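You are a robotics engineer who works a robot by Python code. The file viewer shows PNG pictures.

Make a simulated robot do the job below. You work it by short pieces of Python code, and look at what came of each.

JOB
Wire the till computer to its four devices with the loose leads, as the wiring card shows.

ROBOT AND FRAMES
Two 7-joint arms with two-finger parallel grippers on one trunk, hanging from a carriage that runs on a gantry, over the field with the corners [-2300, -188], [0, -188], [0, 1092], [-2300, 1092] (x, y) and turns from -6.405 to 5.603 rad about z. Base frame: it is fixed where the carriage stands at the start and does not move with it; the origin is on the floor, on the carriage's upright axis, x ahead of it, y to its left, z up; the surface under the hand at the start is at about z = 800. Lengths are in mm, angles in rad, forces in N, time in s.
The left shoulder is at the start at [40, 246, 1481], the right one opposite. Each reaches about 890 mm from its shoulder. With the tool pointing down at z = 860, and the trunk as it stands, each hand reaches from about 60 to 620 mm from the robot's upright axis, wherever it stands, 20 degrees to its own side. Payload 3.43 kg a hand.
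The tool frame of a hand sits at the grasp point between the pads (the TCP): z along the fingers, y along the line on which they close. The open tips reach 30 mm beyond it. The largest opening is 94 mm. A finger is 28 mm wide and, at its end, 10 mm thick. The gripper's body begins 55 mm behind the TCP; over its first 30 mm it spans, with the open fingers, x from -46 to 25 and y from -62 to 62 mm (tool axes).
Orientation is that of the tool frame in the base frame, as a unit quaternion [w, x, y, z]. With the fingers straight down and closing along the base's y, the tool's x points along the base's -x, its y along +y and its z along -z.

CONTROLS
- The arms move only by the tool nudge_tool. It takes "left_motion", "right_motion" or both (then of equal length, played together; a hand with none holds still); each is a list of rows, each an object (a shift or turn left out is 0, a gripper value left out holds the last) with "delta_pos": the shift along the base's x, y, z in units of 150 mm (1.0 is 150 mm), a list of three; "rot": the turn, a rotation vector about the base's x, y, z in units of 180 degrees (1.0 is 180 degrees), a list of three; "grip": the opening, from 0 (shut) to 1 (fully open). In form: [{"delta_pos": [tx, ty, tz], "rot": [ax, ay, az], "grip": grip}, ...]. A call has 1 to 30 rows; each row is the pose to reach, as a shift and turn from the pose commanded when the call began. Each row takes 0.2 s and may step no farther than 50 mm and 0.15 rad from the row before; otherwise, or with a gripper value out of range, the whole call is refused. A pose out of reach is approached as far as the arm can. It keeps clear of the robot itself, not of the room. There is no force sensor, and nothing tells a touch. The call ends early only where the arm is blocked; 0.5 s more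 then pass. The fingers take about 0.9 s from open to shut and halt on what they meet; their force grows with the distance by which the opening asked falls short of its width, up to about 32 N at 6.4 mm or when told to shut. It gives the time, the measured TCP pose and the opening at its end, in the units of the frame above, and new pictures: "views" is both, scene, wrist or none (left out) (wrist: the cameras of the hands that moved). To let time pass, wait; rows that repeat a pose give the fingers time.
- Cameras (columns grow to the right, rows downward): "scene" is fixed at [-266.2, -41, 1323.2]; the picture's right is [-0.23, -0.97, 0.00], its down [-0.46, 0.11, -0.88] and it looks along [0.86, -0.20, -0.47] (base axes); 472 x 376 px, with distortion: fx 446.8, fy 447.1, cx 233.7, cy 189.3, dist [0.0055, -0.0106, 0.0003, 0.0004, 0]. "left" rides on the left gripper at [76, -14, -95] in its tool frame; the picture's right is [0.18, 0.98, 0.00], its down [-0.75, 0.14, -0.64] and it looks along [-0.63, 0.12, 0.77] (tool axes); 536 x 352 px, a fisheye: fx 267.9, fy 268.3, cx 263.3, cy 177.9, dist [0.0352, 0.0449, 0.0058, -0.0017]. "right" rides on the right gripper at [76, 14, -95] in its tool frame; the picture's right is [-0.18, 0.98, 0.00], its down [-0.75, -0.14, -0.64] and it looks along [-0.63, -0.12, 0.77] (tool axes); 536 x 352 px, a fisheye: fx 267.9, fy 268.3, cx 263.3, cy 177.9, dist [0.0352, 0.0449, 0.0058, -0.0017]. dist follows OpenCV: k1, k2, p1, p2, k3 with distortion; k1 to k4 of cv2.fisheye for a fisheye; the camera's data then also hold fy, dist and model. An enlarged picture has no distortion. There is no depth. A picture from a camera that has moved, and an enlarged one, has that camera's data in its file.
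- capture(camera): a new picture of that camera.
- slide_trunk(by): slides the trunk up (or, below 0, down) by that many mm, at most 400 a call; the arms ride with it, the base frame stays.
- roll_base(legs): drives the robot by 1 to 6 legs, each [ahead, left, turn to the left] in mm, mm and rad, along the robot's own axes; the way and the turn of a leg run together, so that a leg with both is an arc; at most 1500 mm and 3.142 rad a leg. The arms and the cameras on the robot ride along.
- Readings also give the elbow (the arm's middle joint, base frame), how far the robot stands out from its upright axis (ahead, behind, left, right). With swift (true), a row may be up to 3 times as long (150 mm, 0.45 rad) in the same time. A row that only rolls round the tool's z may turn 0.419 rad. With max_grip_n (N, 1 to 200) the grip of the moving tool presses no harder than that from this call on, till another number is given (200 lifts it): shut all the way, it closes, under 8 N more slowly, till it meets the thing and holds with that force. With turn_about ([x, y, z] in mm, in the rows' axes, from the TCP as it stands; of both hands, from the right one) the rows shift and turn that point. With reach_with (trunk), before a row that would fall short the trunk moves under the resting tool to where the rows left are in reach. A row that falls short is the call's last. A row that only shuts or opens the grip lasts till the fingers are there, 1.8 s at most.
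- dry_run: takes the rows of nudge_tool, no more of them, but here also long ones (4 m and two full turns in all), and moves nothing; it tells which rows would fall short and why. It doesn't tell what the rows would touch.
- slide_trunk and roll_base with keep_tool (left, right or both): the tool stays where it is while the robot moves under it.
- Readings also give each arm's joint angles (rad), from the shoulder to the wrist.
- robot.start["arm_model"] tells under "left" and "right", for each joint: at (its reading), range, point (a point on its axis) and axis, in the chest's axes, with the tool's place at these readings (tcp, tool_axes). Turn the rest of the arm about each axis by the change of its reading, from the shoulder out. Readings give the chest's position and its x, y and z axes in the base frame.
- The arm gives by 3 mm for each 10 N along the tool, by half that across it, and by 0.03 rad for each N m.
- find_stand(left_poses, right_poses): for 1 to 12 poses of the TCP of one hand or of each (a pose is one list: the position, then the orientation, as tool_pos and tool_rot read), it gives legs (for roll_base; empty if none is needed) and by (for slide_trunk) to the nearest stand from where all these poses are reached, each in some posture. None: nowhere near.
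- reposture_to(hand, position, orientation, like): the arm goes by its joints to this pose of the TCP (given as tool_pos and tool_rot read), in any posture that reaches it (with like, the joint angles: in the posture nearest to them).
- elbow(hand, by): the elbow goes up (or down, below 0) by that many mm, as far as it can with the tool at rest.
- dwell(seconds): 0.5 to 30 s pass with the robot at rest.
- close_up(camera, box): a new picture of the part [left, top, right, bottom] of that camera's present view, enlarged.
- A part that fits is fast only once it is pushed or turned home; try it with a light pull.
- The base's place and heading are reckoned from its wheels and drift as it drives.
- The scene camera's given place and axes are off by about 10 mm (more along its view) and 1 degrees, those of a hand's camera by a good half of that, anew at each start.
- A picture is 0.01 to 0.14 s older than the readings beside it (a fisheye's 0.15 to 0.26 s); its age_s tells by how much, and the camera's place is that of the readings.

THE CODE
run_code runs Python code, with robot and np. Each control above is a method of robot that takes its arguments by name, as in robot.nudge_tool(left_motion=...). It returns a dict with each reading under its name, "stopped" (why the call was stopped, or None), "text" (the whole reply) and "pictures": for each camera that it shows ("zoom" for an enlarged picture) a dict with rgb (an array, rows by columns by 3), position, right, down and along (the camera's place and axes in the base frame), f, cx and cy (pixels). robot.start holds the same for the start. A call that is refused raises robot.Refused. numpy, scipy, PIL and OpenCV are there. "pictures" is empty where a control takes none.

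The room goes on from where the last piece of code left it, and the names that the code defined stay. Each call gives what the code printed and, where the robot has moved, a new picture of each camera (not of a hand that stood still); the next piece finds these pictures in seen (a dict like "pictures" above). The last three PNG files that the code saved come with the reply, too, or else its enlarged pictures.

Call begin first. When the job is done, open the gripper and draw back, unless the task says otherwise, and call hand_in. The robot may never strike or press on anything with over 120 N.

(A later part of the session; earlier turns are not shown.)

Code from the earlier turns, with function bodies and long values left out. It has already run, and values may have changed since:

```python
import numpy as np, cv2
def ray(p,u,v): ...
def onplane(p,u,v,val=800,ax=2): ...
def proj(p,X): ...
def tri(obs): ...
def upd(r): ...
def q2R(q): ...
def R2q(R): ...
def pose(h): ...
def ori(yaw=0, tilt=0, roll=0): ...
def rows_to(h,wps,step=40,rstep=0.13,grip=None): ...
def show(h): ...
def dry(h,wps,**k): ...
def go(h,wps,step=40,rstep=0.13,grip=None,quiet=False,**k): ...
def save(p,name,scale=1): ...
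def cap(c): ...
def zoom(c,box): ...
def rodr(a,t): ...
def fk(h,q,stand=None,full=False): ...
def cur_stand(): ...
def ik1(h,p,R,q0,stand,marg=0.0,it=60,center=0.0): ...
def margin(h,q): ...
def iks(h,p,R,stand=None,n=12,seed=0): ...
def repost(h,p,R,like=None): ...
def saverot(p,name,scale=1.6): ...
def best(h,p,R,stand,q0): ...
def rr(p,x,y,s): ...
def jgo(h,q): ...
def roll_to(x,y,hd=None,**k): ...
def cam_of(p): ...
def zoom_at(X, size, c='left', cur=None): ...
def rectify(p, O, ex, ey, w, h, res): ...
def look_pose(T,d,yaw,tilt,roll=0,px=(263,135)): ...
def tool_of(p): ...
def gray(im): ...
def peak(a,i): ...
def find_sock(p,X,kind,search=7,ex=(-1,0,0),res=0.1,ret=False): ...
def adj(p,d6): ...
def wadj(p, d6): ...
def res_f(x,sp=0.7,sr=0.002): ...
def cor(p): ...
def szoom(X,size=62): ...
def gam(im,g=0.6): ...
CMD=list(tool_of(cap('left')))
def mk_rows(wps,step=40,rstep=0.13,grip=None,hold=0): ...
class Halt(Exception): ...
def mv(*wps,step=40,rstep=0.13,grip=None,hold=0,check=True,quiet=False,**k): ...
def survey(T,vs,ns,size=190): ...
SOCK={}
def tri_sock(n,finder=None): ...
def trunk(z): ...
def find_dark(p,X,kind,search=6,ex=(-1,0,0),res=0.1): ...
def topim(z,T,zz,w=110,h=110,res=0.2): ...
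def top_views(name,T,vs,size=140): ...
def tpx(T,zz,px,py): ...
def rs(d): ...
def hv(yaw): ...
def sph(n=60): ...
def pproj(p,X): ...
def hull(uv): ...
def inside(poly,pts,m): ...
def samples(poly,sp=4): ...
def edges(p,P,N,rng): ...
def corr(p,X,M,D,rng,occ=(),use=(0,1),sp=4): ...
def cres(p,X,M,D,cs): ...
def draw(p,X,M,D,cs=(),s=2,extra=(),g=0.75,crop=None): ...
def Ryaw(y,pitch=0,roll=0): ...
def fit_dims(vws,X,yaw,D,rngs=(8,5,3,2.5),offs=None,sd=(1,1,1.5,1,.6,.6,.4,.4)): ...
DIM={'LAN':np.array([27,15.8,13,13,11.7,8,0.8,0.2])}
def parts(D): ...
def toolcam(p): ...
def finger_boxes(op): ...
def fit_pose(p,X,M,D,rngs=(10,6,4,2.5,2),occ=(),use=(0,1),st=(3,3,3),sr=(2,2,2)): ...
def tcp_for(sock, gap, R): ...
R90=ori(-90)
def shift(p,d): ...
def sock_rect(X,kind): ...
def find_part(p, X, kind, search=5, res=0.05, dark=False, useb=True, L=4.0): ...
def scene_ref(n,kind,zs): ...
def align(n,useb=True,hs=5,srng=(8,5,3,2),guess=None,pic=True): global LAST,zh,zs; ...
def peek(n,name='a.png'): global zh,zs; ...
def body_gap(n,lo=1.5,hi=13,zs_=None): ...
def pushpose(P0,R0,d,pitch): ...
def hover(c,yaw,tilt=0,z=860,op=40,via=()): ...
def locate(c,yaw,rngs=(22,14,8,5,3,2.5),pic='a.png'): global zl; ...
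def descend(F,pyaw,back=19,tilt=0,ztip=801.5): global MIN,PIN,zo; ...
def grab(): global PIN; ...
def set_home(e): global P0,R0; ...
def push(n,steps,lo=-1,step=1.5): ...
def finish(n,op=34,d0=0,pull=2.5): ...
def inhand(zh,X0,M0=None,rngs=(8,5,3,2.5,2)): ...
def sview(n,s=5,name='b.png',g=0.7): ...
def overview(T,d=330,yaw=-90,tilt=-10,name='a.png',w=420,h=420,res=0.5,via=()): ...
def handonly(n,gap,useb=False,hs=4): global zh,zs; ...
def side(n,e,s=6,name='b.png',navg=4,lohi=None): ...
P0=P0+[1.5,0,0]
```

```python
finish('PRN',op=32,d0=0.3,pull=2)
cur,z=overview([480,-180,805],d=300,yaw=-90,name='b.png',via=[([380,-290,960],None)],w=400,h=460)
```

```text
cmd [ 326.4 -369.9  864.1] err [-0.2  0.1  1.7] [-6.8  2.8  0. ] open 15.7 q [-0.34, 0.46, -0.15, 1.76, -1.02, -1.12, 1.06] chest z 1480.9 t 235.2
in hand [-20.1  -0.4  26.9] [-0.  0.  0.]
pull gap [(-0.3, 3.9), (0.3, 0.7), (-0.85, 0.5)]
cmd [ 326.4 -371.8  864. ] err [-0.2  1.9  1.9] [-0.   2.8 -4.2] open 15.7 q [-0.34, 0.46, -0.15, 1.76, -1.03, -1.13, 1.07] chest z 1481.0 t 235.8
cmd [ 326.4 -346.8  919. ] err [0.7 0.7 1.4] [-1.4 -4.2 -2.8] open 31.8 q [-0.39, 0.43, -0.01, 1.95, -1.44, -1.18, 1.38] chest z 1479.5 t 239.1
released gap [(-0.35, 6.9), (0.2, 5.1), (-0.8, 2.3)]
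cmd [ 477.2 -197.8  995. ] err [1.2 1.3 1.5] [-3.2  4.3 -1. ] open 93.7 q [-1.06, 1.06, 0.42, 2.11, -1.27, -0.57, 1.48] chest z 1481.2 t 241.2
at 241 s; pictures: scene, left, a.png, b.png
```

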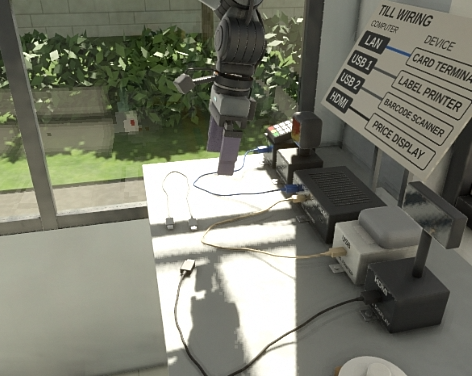

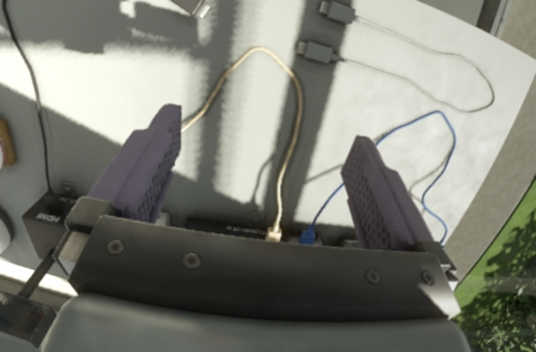

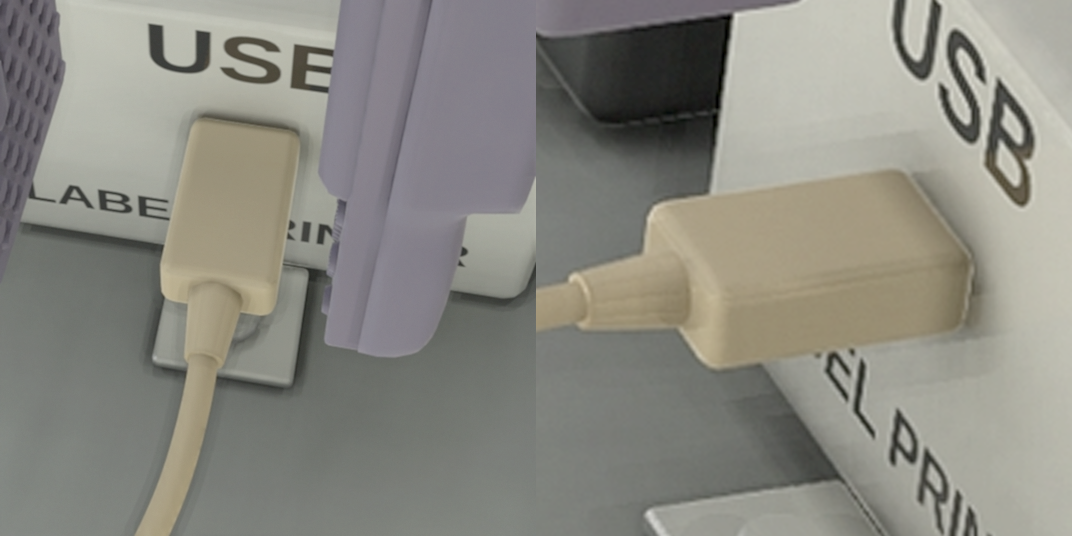

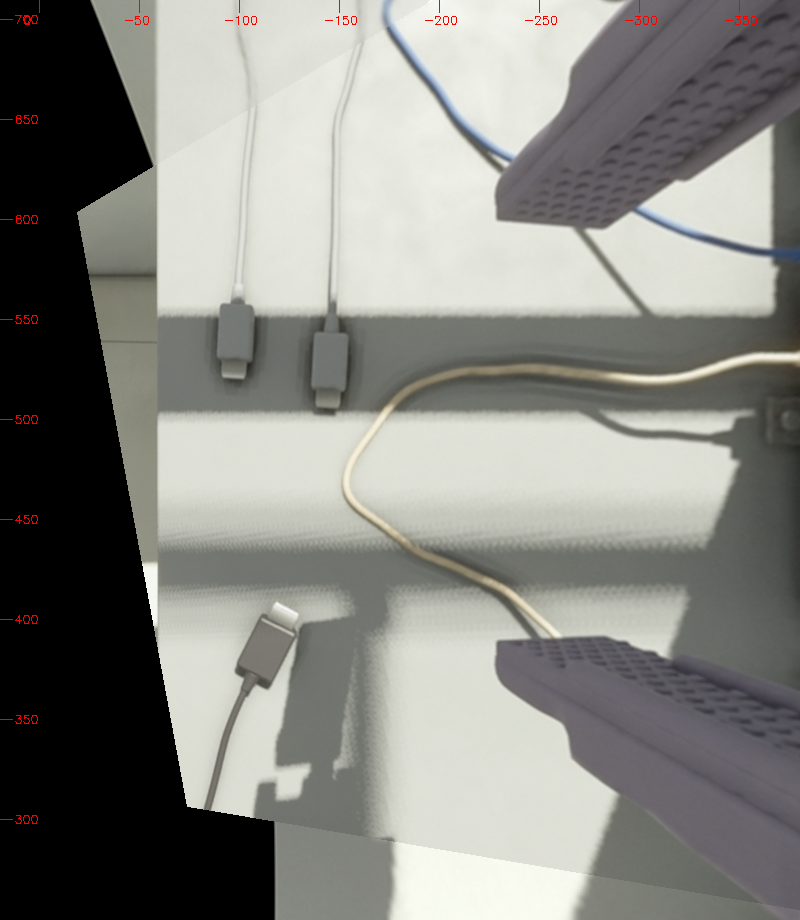

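```python
KIND='USB';DIM['USB']=np.array([27.0,16.3,9.4,9.0,11.9,4.5,1.2,1.5])
trunk(1435)
F,pyaw=hover([528,-145.5,810],-182.5,tilt=5,op=34,via=[([520,-160,930],ori(-135,0))])
```

```text
trunk None [-0.8, -186.5, 1434.3] [1.2 1.2 1.3]
cmd [ 533.5 -145.7  860. ] err [2.3 1.2 1.4] [0.4 6.7 3.6] open 33.7 q [-0.94, 0.66, 0.55, 1.68, -1.11, -0.49, -0.92] chest z 1433.1 t 246.3
front [ 518.  -142.8  805.2] yaw -183.43 x [-3.4 -2.3  0.5 -3.   0.8 -0.9] mad 0.17 tp-CMD [ 1.7 -0.3  0.4] n [148, 41]
at 246 s; pictures: scene, right, left, a.png
```

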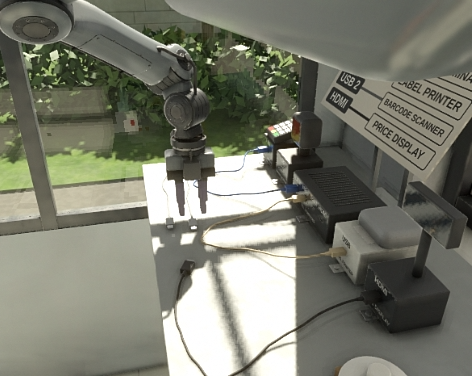

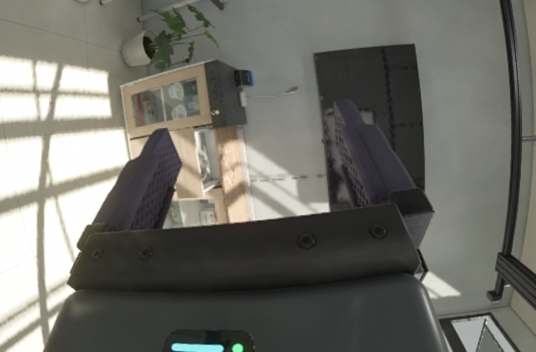

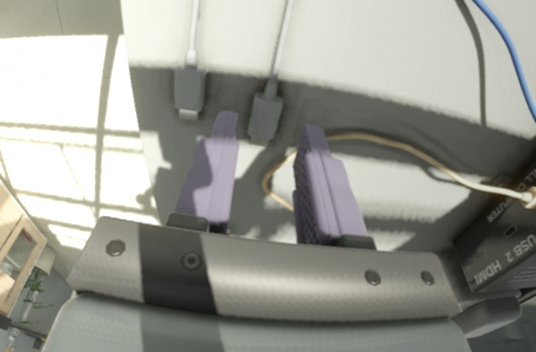

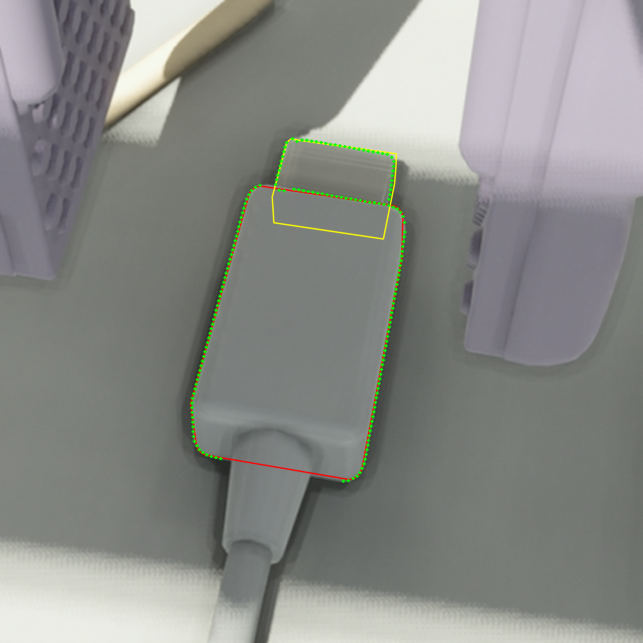

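```python
descend(F,pyaw,back=20,tilt=5,ztip=799.8)
```

```text
cmd [ 538.6 -143.9  830.9] err [ 1.7 -1.2  1. ] [-0.3  6.8  1.9] open 33.7 q [-0.87, 0.65, 0.48, 1.57, -1.05, -0.49, -1.03] chest z 1434.6 t 247.7
open: in tool [-20.8   1.   28.6] expected [-19.9   0.   28. ] [-3.1  0.7 -0.3] 0.39
at 248 s; pictures: scene, left, b.png
```

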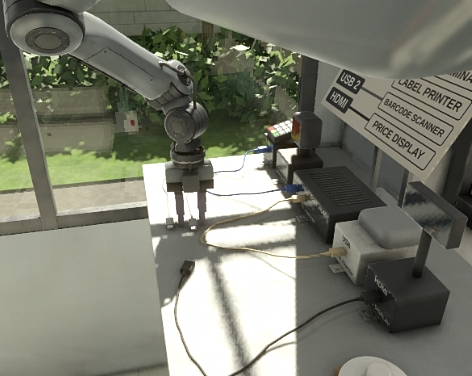

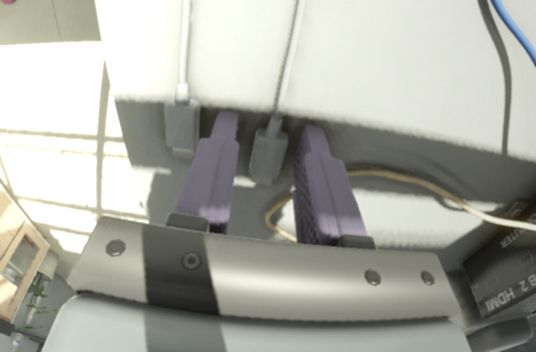

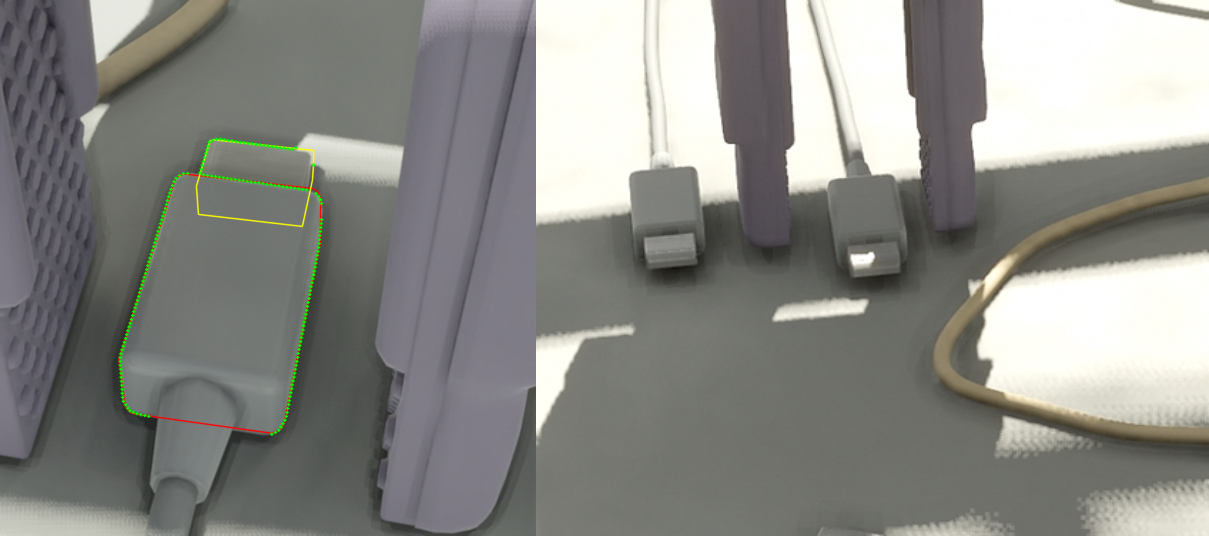

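```python
mv((CMD[0]+[0,-1.2,-0.3],None),hold=1)
PIN=np.array([-20.6,-0.3,28.2])
scene_ref('SCAN','USB',szoom(SOCK['SCAN']+[0,20,0]))
grab()
R5=ori(-90,5)
mv((CMD[0]+[0,0,50],None),([610,-225,910],ori(-135,5)),([679,-305,895],R5),(tcp_for('SCAN',14,R5)+[1,-1,-1],R5),step=25,rstep=0.1,hold=2)
align('SCAN',hs=7,srng=(10,6,4,3,2))
```

```text
cmd [ 538.6 -145.1  830.6] err [2.2 0.4 0.8] [1.7 6.7 1.8] open 33.7 q [-0.87, 0.65, 0.48, 1.57, -1.05, -0.5, -1.02] chest z 1434.6 t 248.2
scene ref SCAN [1.2 0.  0. ] [14.   6.4] 19.6
cmd [ 538.6 -145.1  830.6] err [2.2 0.4 0.8] [-0.6  4.9 -4.2] open 15.5 q [-0.87, 0.65, 0.48, 1.57, -1.05, -0.5, -1.03] chest z 1434.6 t 249.7
in hand [-20.7  -0.6  28.4] [ 0.   0.1 -0. ] 0.25
cmd [ 680.  -344.2  865. ] err [1.1 2.2 1.7] [-3.3 -0.2 -5.7] open 15.6 q [-0.15, 0.85, 0.25, 1.09, -1.17, -0.56, 0.56] chest z 1434.2 t 255.5
in hand [-20.8  -0.7  28.6] [ 0.   0.  -1.3] | frame shift [0.9 0.4 0.4] h 6.17 axis [-0.03, -1.0, 0.002]
tip-socket hand [2.24, 14.15, 0.97] scene [2.24, 14.15, 0.57]
at 256 s; pictures: scene, left, b.png, a.png
```

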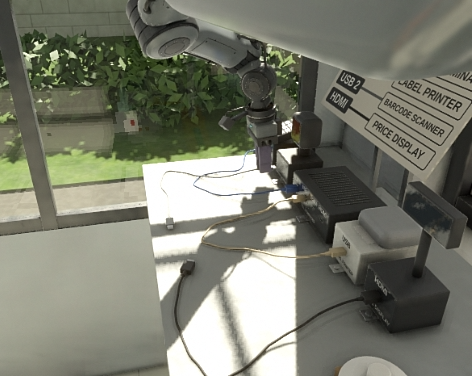

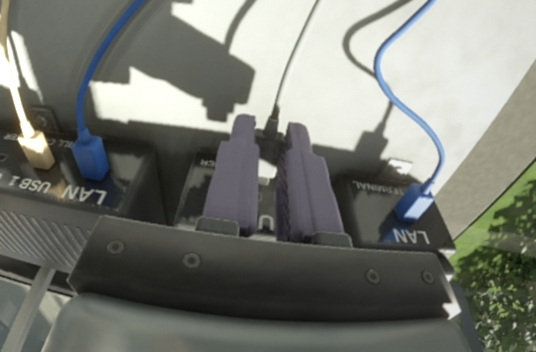

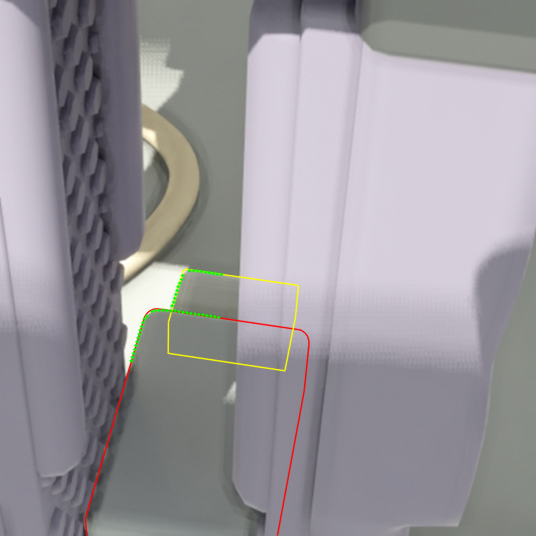

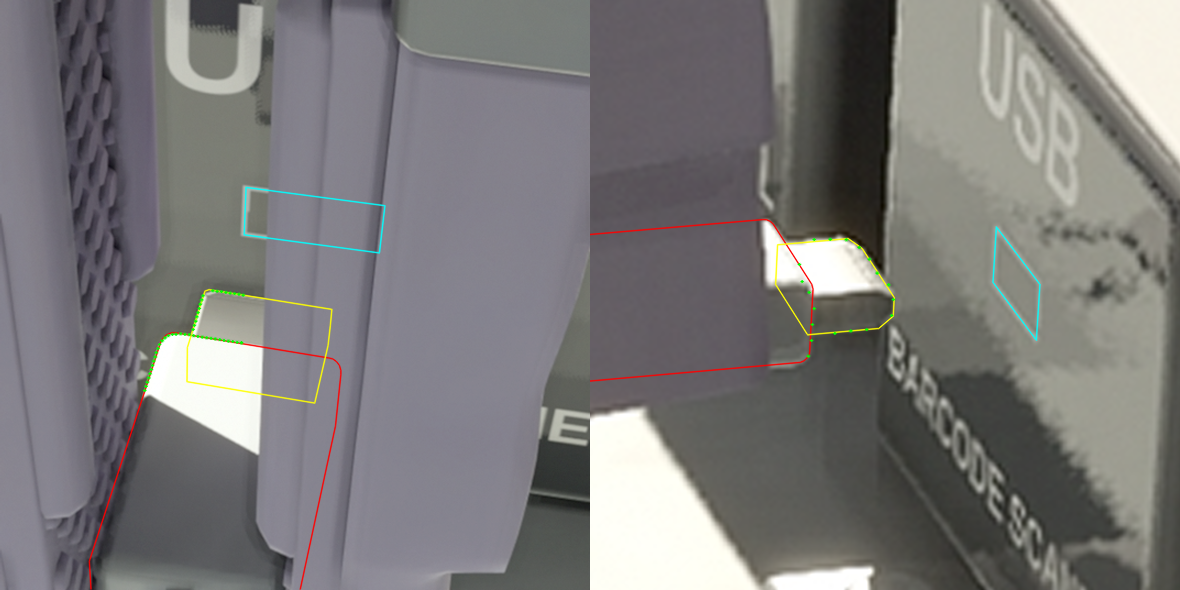

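```python
mv((CMD[0]+[-2.2,-10.5,-0.6],None),step=4,hold=2)
align('SCAN',hs=3,useb=False,srng=(5,4,3,2))
zz=szoom([678,-400,930],110);save(gam(zz['rgb'],0.7),'b.png',1.4)
```

```text
cmd [ 677.8 -354.7  864.4] err [1.4 1.5 1.6] [-3.3  0.1  1.4] open 15.6 q [-0.11, 0.84, 0.22, 1.07, -1.17, -0.58, 0.57] chest z 1434.2 t 256.6
in hand [-20.7  -0.7  28.5] [ 0.  -0.  -1.4] | frame shift [ 1.8  0.6 -1.1] h 6.3 axis [-0.024, -1.0, 0.002]
tip-socket hand [0.57, 3.23, -0.39] scene [0.58, 3.23, -0.85]
at 257 s; pictures: scene, left, a.png, b.png
```

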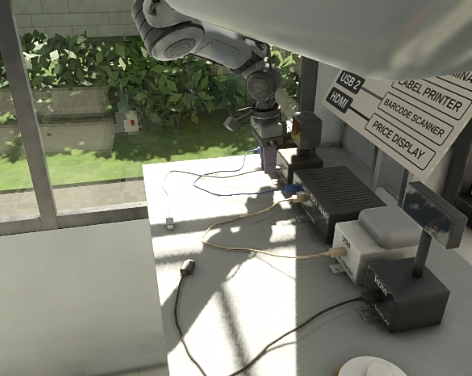

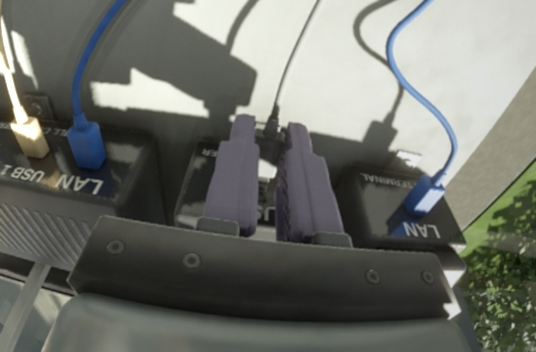

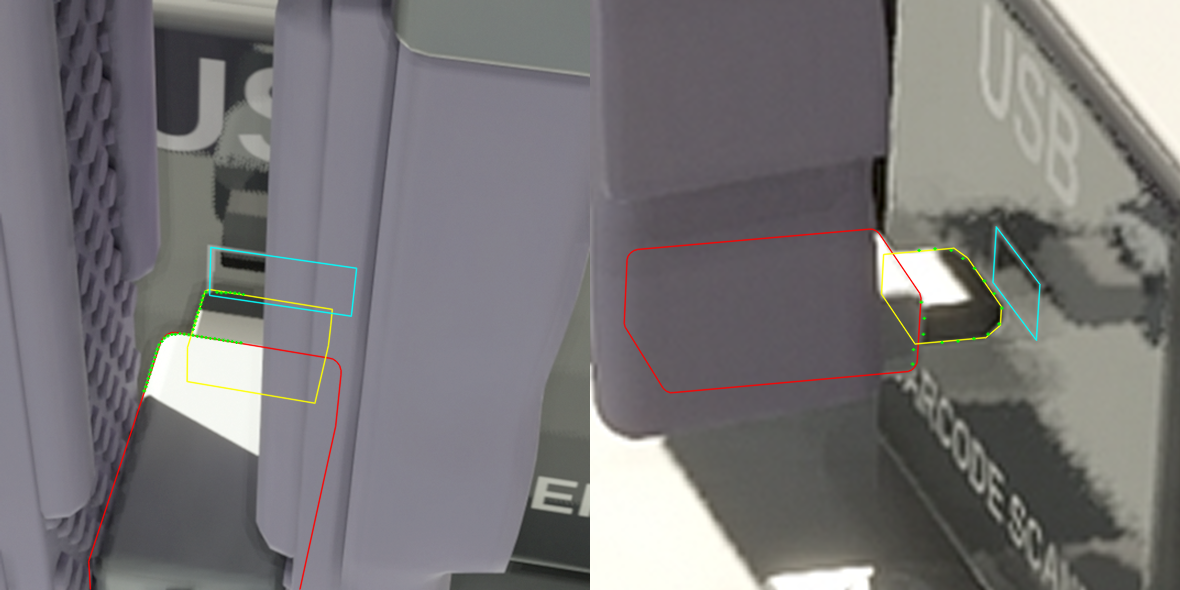

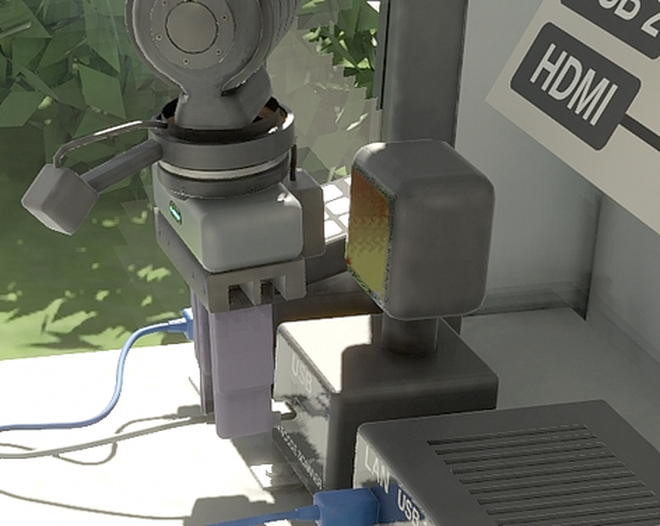

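```python
set_home([0.6,3.2,-0.7])
push('SCAN',[(-6.3,0)],step=1.0)
```

```text
cmd [ 677.2 -360.6  865.1] err [0.9 2.2 0.9] [-3.3  0.1  1.4] open 15.6 q [-0.1, 0.84, 0.22, 1.07, -1.17, -0.58, 0.57] chest z 1434.2 t 258.3
in hand [-20.9  -0.6  28.3] [ 0.  -2.5 -1.9]
d -6.3 gap [(0.3, 5.2), (7.45, 2.0), (-0.4, 2.0)]
at 258 s; pictures: scene, left, a.png
```

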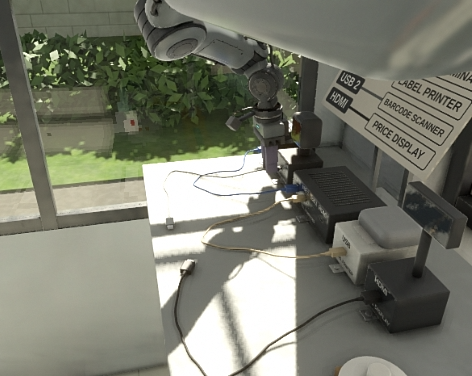

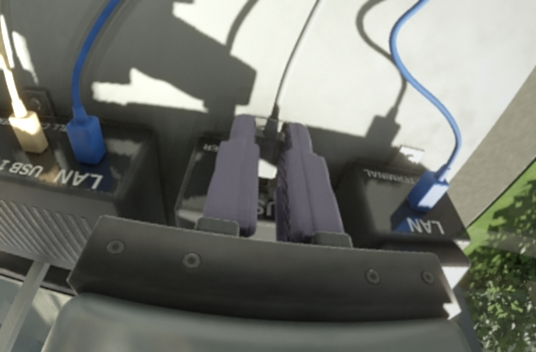

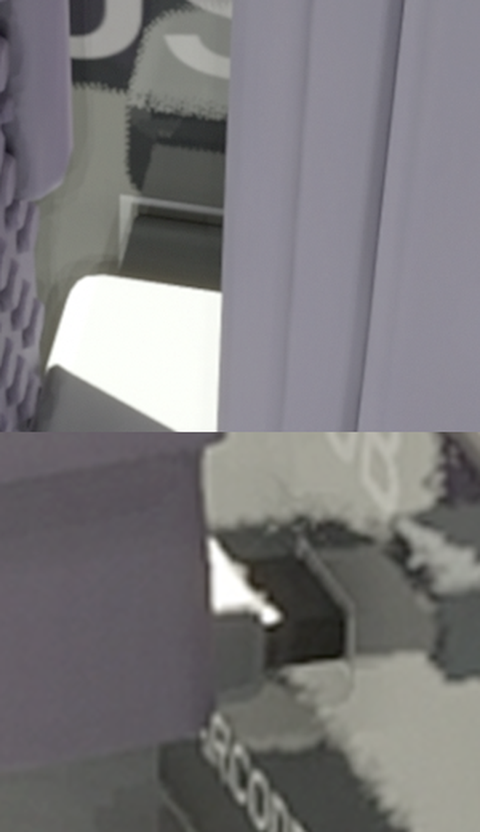

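```python
push('SCAN',[(-2.5,-0.003),(4.5,-0.010)],step=1.2)
```

```text
cmd [ 677.2 -364.3  865. ] err [1.1 3.6 2.6] [8.2 0.1 1.4] open 15.6 q [-0.08, 0.84, 0.2, 1.06, -1.18, -0.59, 0.57] chest z 1433.4 t 259.6
in hand [-20.7  -0.6  28.5] [ 0.   3.5 -0.6]
d -2.5 gap [(0.3, 5.3), (-0.4, 2.1), (5.65, 1.7)]
cmd [ 677.2 -371.1  864.8] err [ 0.9 10.5  2. ] [15.2  0.1  1.4] open 15.6 q [-0.07, 0.84, 0.2, 1.05, -1.18, -0.6, 0.57] chest z 1433.6 t 261.3
in hand [-20.3  -0.5  28.7] [-0.   2.4 -0.3]
d 4.5 gap [(0.3, 5.3), (-0.4, 2.0), (3.95, 1.1)]
at 261 s; pictures: scene, left, a.png
```

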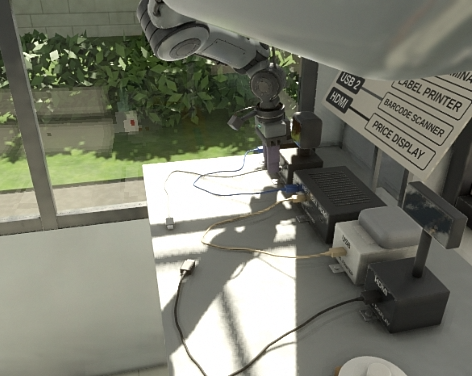

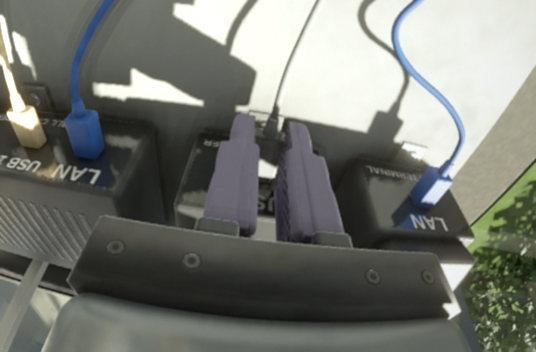

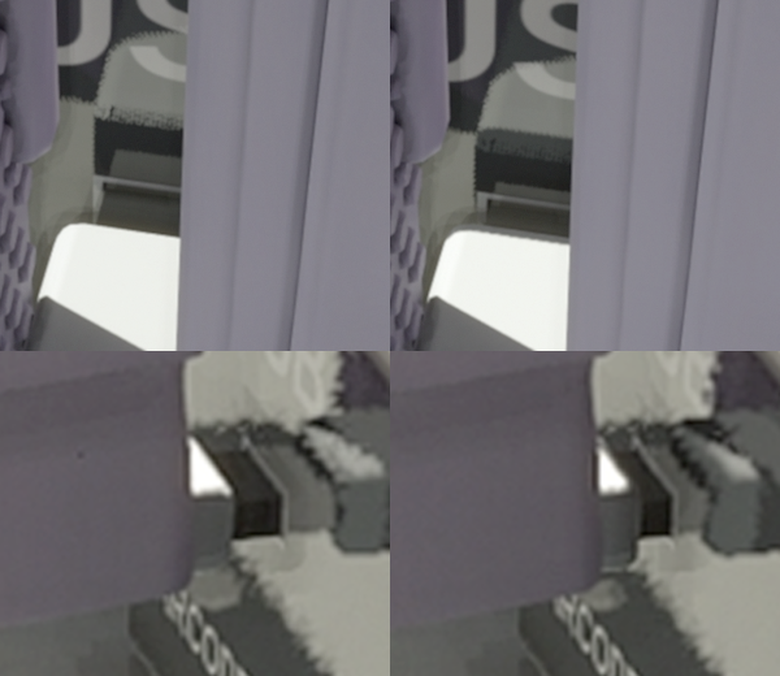

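```python
push('SCAN',[(7.5,-0.017)],step=1.0)
```

```text
cmd [ 677.2 -373.9  864.7] err [0.8 7.5 2.5] [13.7 -0.1 -1.4] open 15.6 q [-0.06, 0.84, 0.2, 1.05, -1.17, -0.59, 0.57] chest z 1433.6 t 262.4
in hand [-21.   -0.6  28.3] [ 0.  -3.5 -1.3]
d 7.5 gap [(0.15, 2.8), (4.05, 2.4), (-0.45, 1.5)]
at 262 s; pictures: scene, left, a.png
```

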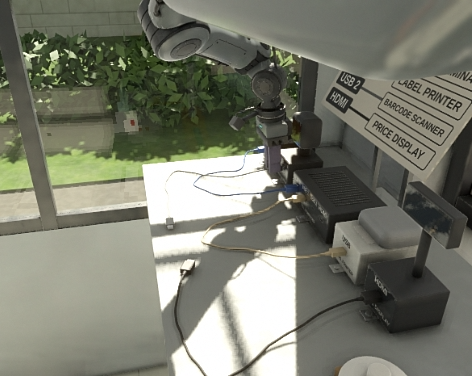

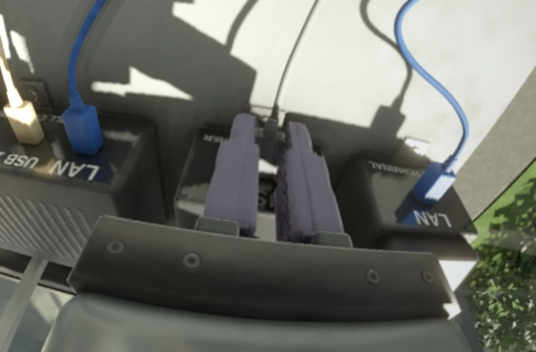

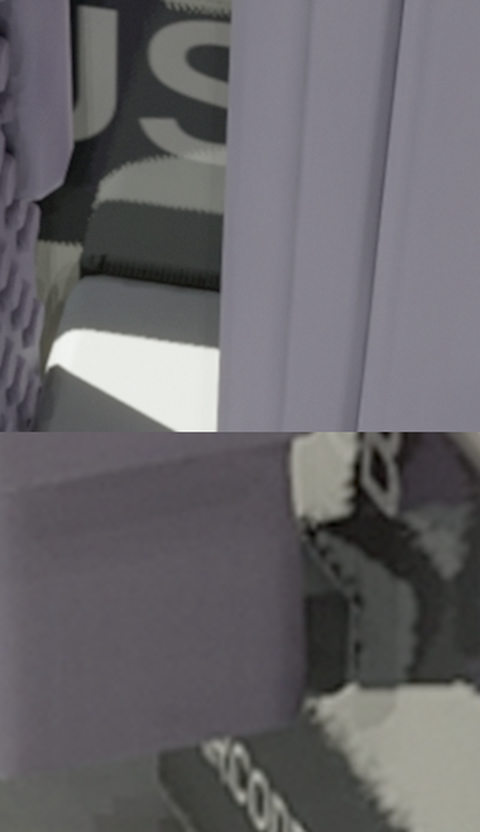

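```python
push('SCAN',[(9,-0.017)],step=1.0)
finish('SCAN',op=32,d0=0.8,pull=2)
cur,z=overview([560,-170,805],d=300,yaw=-110,name='b.png',via=[([640,-270,960],None)],w=360,h=460)
```

```text
cmd [ 677.2 -375.4  864.7] err [0.9 8.9 2.6] [15.2  1.3 -1.5] open 15.6 q [-0.06, 0.84, 0.19, 1.04, -1.17, -0.59, 0.56] chest z 1433.6 t 263.3
in hand [-20.9  -0.6  28.3] [ 0.  -3.6 -1.4]
d 9 gap [(0.15, 2.8), (4.05, 2.1), (-0.45, 1.5)]
cmd [ 677.2 -365.8  865.2] err [ 0.8 -0.7  2.2] [-10.1   0.1   1.4] open 15.5 q [-0.07, 0.84, 0.2, 1.05, -1.17, -0.59, 0.57] chest z 1432.9 t 265.2
in hand [-21.   -0.6  28.3] [ 0.  -3.4 -1.2]
pull gap [(0.1, 2.5), (3.95, 2.2), (6.2, 0.7)]
cmd [ 677.2 -367.7  865.1] err [0.9 1.2 2.3] [-1.9  1.5  2.8] open 15.5 q [-0.06, 0.84, 0.2, 1.05, -1.17, -0.59, 0.57] chest z 1433.0 t 265.7
cmd [ 677.2 -342.7  920.1] err [-0.9  0.5  0.5] [-1.9  1.5  2.8] open 31.8 q [-0.24, 0.92, 0.32, 1.27, -1.31, -0.53, 0.76] chest z 1433.0 t 268.8
released gap [(-0.35, 2.2), (1.05, 0.9), (0.3, 0.9)]
cmd [ 551.3 -185.8  995. ] err [ 2.7 -0.1  0.4] [-7.7  0.2  3.6] open 93.9 q [-1.12, 0.95, 0.76, 2.06, -1.44, -0.53, 0.98] chest z 1435.1 t 270.7
at 271 s; pictures: scene, left, a.png, b.png
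```

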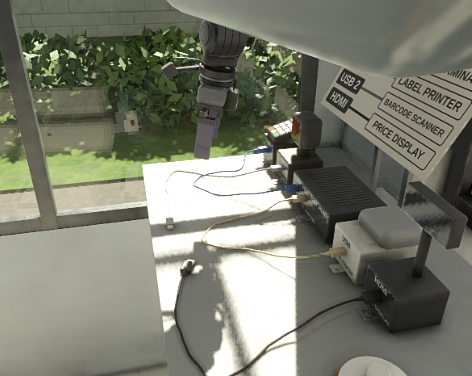

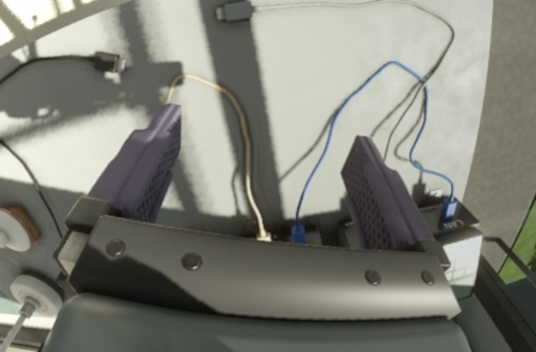

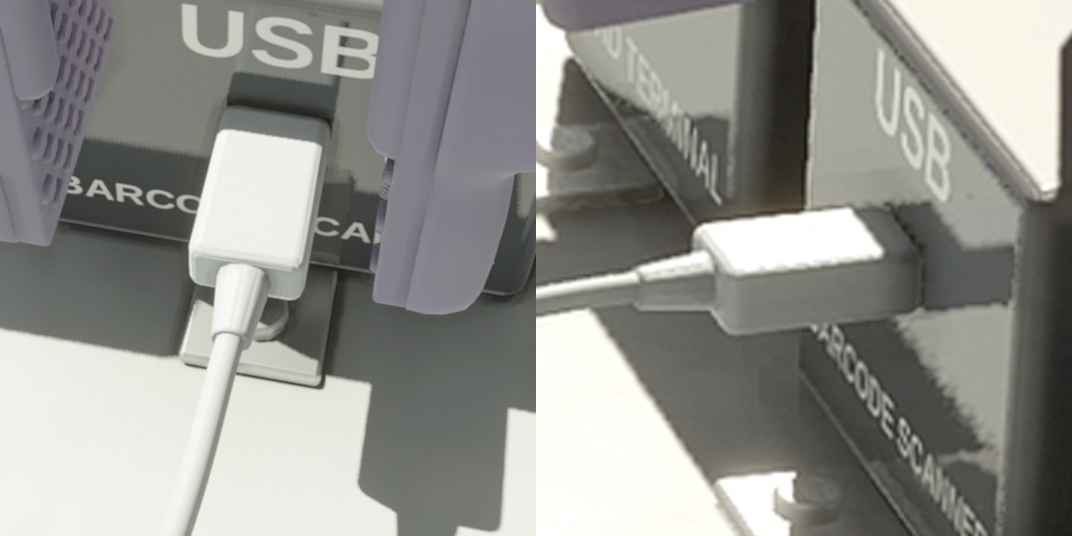

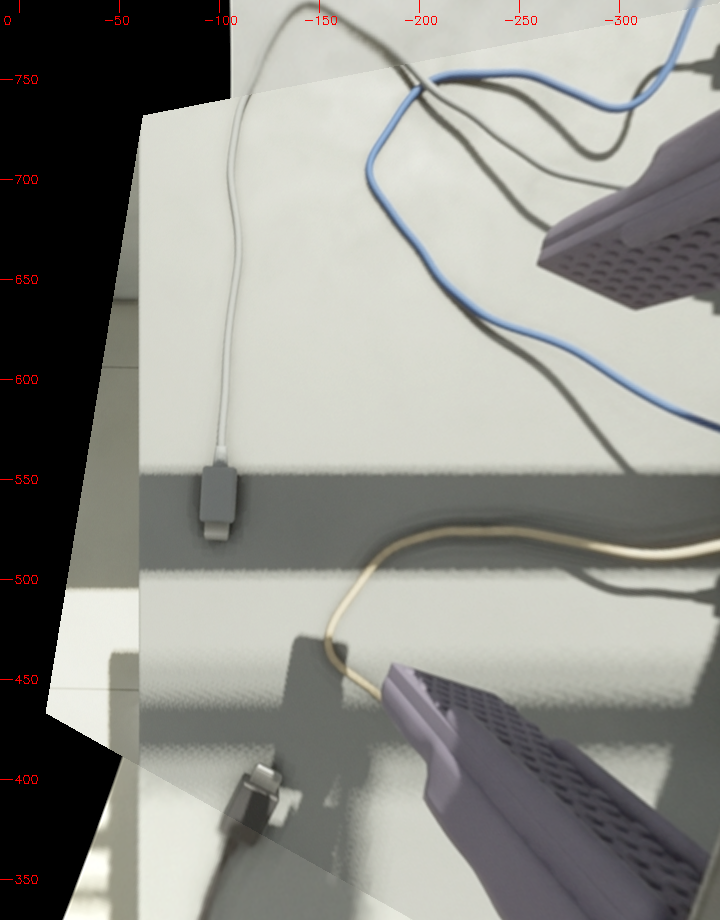

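```python
F,pyaw=hover([543,-99,810],-183,op=34,via=[([545,-130,940],ori(-140,0))])
descend(F,pyaw,back=20,ztip=800.0)
```

```text
cmd [548.5 -99.3 860. ] err [1.4 0.9 0.6] [0.  0.  0.4] open 34.0 q [-0.96, 0.46, 0.71, 1.68, -1.08, -0.59, -1.19] chest z 1432.0 t 274.2
front [528.6 -97.3 804.3] yaw -183.6 x [ 1.  -0.9 -0.4 -4.4 -0.1 -0.6] mad 0.25 tp-CMD [0.4 0.1 0.4] n [143, 38]
cmd [548.1 -98.7 830. ] err [0.3 1.7 2.4] [-1.9  2.1  0.9] open 34.0 q [-0.92, 0.46, 0.65, 1.59, -0.99, -0.58, -1.28] chest z 1432.0 t 275.6
open: in tool [-19.6  -0.1  27.3] expected [-20.    0.   25.3] [0.2 8.4 1.4] 0.51
at 276 s; pictures: scene, left, a.png, b.png
```

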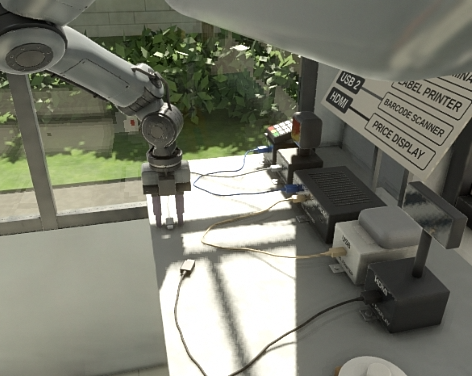

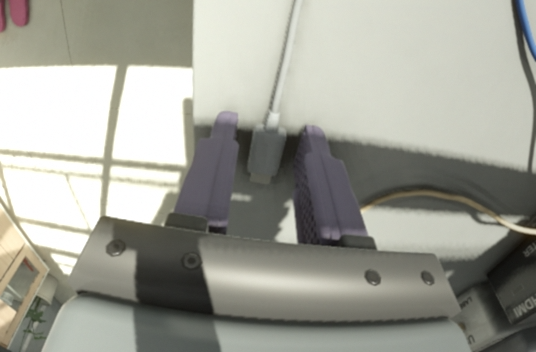

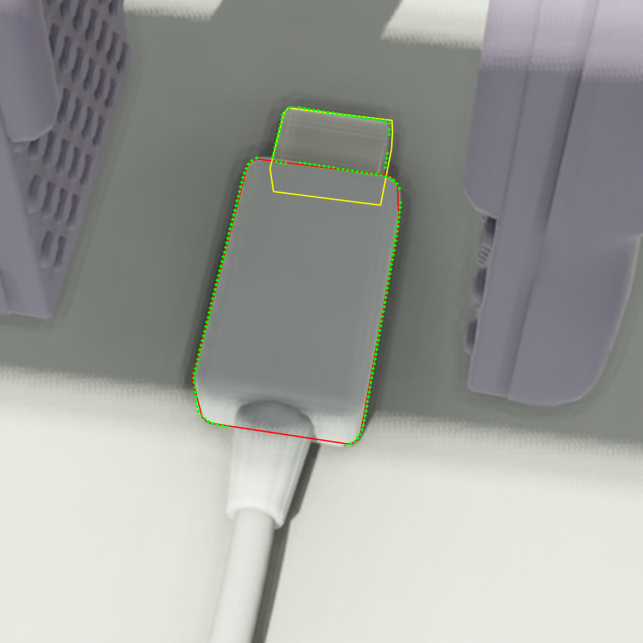

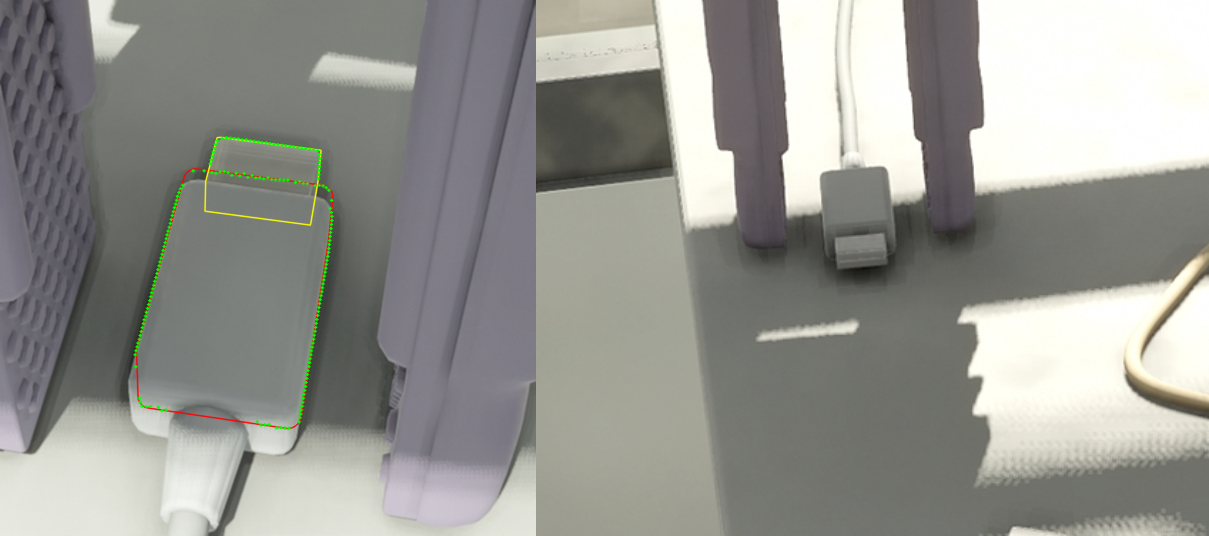

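```python
PIN=np.array([-18.8,-0.3,27.0])
scene_ref('U2','USB',szoom(SOCK['U2']+[0,20,0]))
grab()
mv((CMD[0]+[0,0,55],None),([510,-200,915],ori(-135)),([477,-305,900],R90),(tcp_for('U2',13,R90)+[1,-1,-1],R90),step=25,rstep=0.1,hold=2)
align('U2',hs=7,srng=(10,6,4,3,2))
```

```text
scene ref U2 [-0.7  0.   0.5] [14.1  6.4] 34.1
cmd [548.1 -98.7 830. ] err [0.3 1.7 2.4] [-1.9  2.1  0.9] open 15.8 q [-0.91, 0.46, 0.65, 1.59, -0.99, -0.59, -1.28] chest z 1432.0 t 276.9
in hand [-18.8  -0.5  27.2] [ 0.   0.9 -1.2] 0.23
cmd [ 477.7 -350.3  865.6] err [0.8 1.1 1.8] [-1.4  4.2 -1.4] open 15.8 q [-0.34, 0.82, -0.0, 1.72, -1.23, -0.75, 1.22] chest z 1433.2 t 283.0
in hand [-18.8  -0.6  27.1] [ 0.  -0.  -1.1] | frame shift [ 1.3 -0.3  2. ] h 6.27 axis [-0.021, -1.0, 0.001]
tip-socket hand [2.02, 11.45, 2.58] scene [2.02, 11.45, 0.21]
at 283 s; pictures: scene, left, b.png, a.png
```

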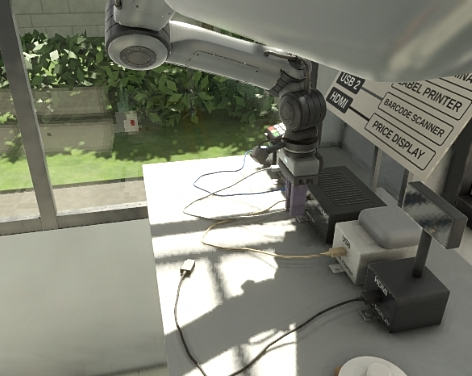

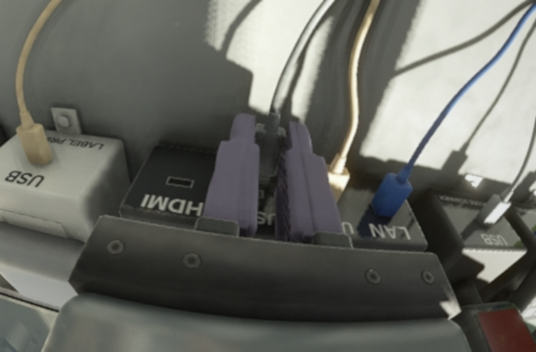

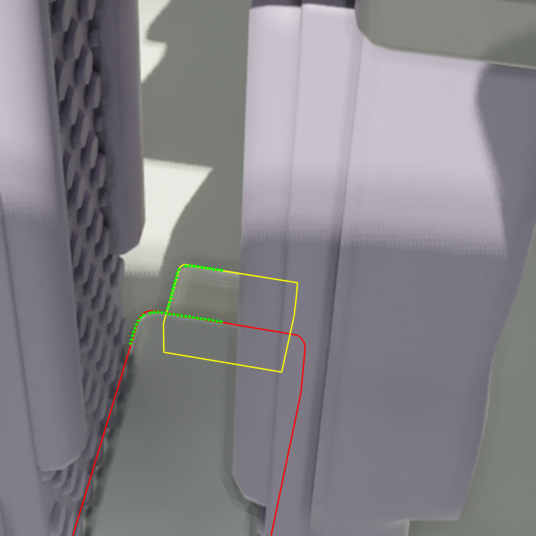

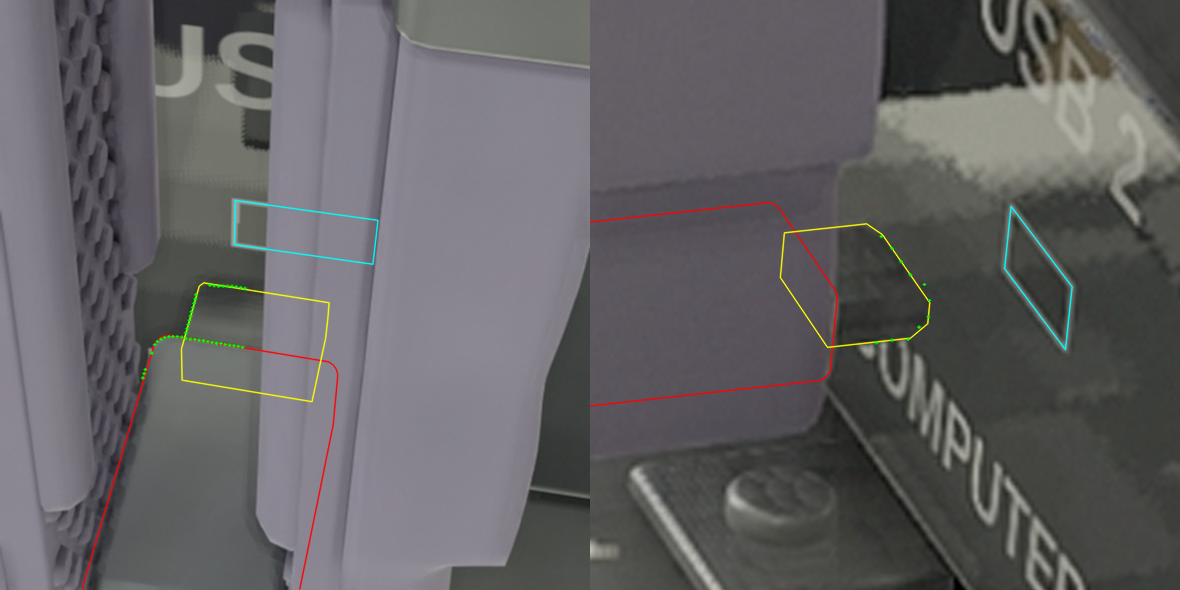

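```python
mv((CMD[0]+[-2.0,-7,-1.0],None),step=4,hold=2)
e=handonly('U2',4.2);side('U2',[e[0],4.2,0])
```

```text
cmd [ 475.7 -357.3  864.6] err [2.2 0.  0.4] [-1.4  4.2 -1.4] open 15.8 q [-0.31, 0.81, -0.02, 1.7, -1.24, -0.76, 1.22] chest z 1433.2 t 283.9
in hand [-18.8  -0.5  27.2] [ 0.   1.1 -0.7] tip-socket at that gap [0.05, 4.2, -2.42] per mm of gap [-0.19, 1.0, 1.11]
px per mm x,y,z [[-6.5, -8.8], [-16.3, 2.0], [1.5, -14.9]]
at 284 s; pictures: scene, left, a.png, b.png
```

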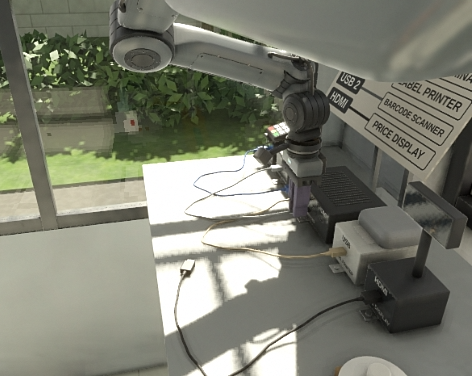

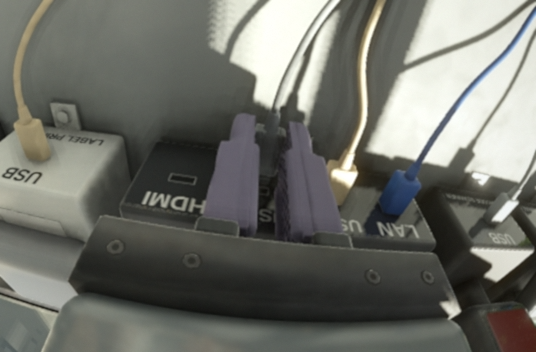

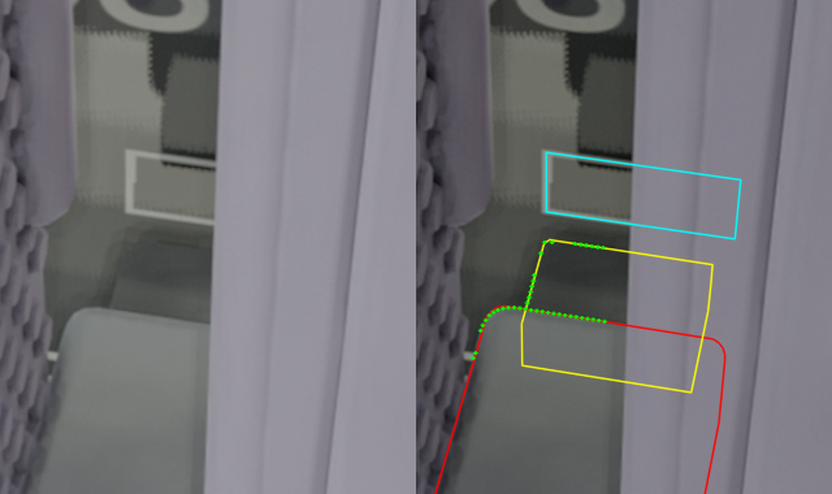

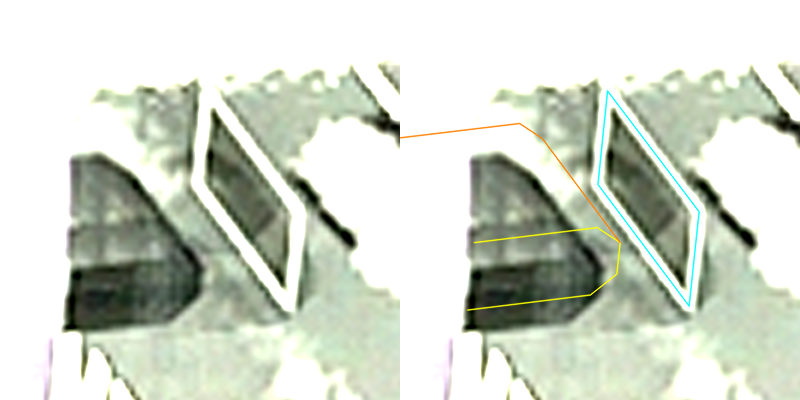

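```python
set_home([-0.1,5.1,-1.45])
mv(pushpose(P0,R0,-12,0),step=1.5,quiet=True)
push('U2',[(-6.3,0)],step=1.0)
```

```text
cmd [ 475.8 -365.1  866. ] err [1.5 2.1 1.5] [-1.4  4.2 -1.4] open 15.8 q [-0.29, 0.8, -0.03, 1.69, -1.25, -0.77, 1.23] chest z 1433.2 t 286.2
in hand [-18.8  -0.5  27.1] [ 0.  -0.8 -1.4]
d -6.3 gap [(7.45, 5.8), (0.3, 5.3), (-0.35, 3.0)]
at 286 s; pictures: scene, left, a.png
```

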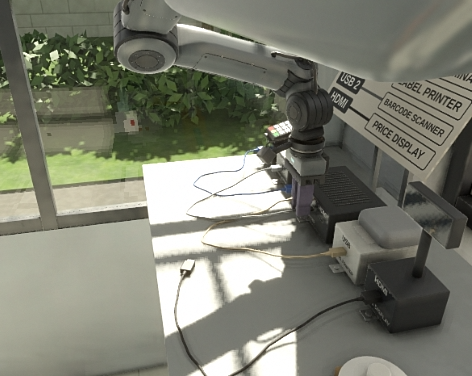

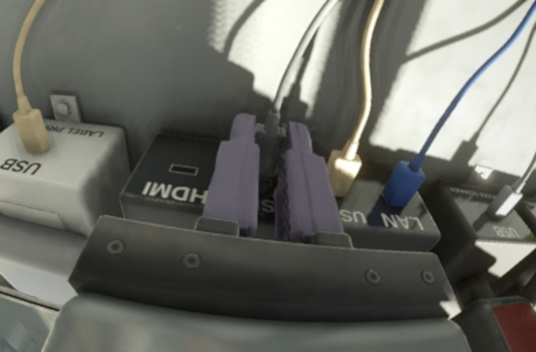

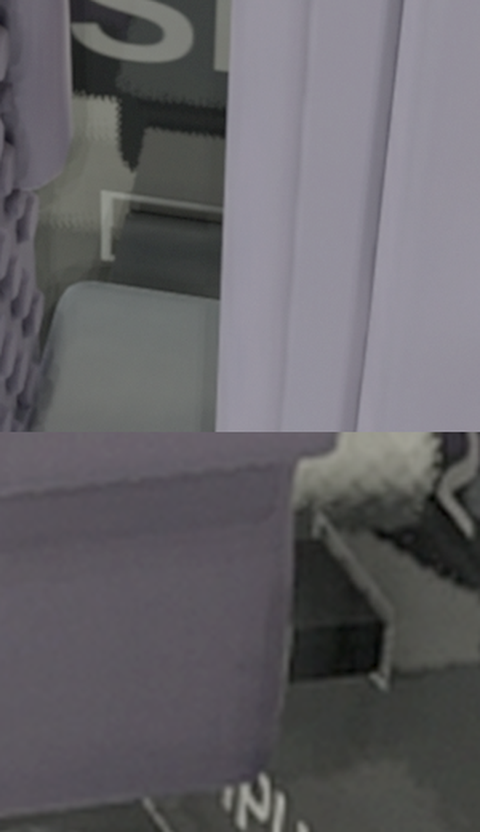

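```python
P0=P0+[1.2,0,0]
push('U2',[(-6.0,0)],step=0.3)
```

```text
cmd [ 477.  -365.4  866. ] err [0.8 2.4 0.5] [-0.   5.7 -2.8] open 15.8 q [-0.28, 0.8, -0.03, 1.69, -1.26, -0.77, 1.23] chest z 1433.2 t 287.7
in hand [-18.8  -0.4  27. ] [-0.   1.7  2. ]
d -6.0 gap [(0.35, 5.8), (7.1, 5.1), (-0.35, 3.2)]
at 288 s; pictures: scene, a.png
```

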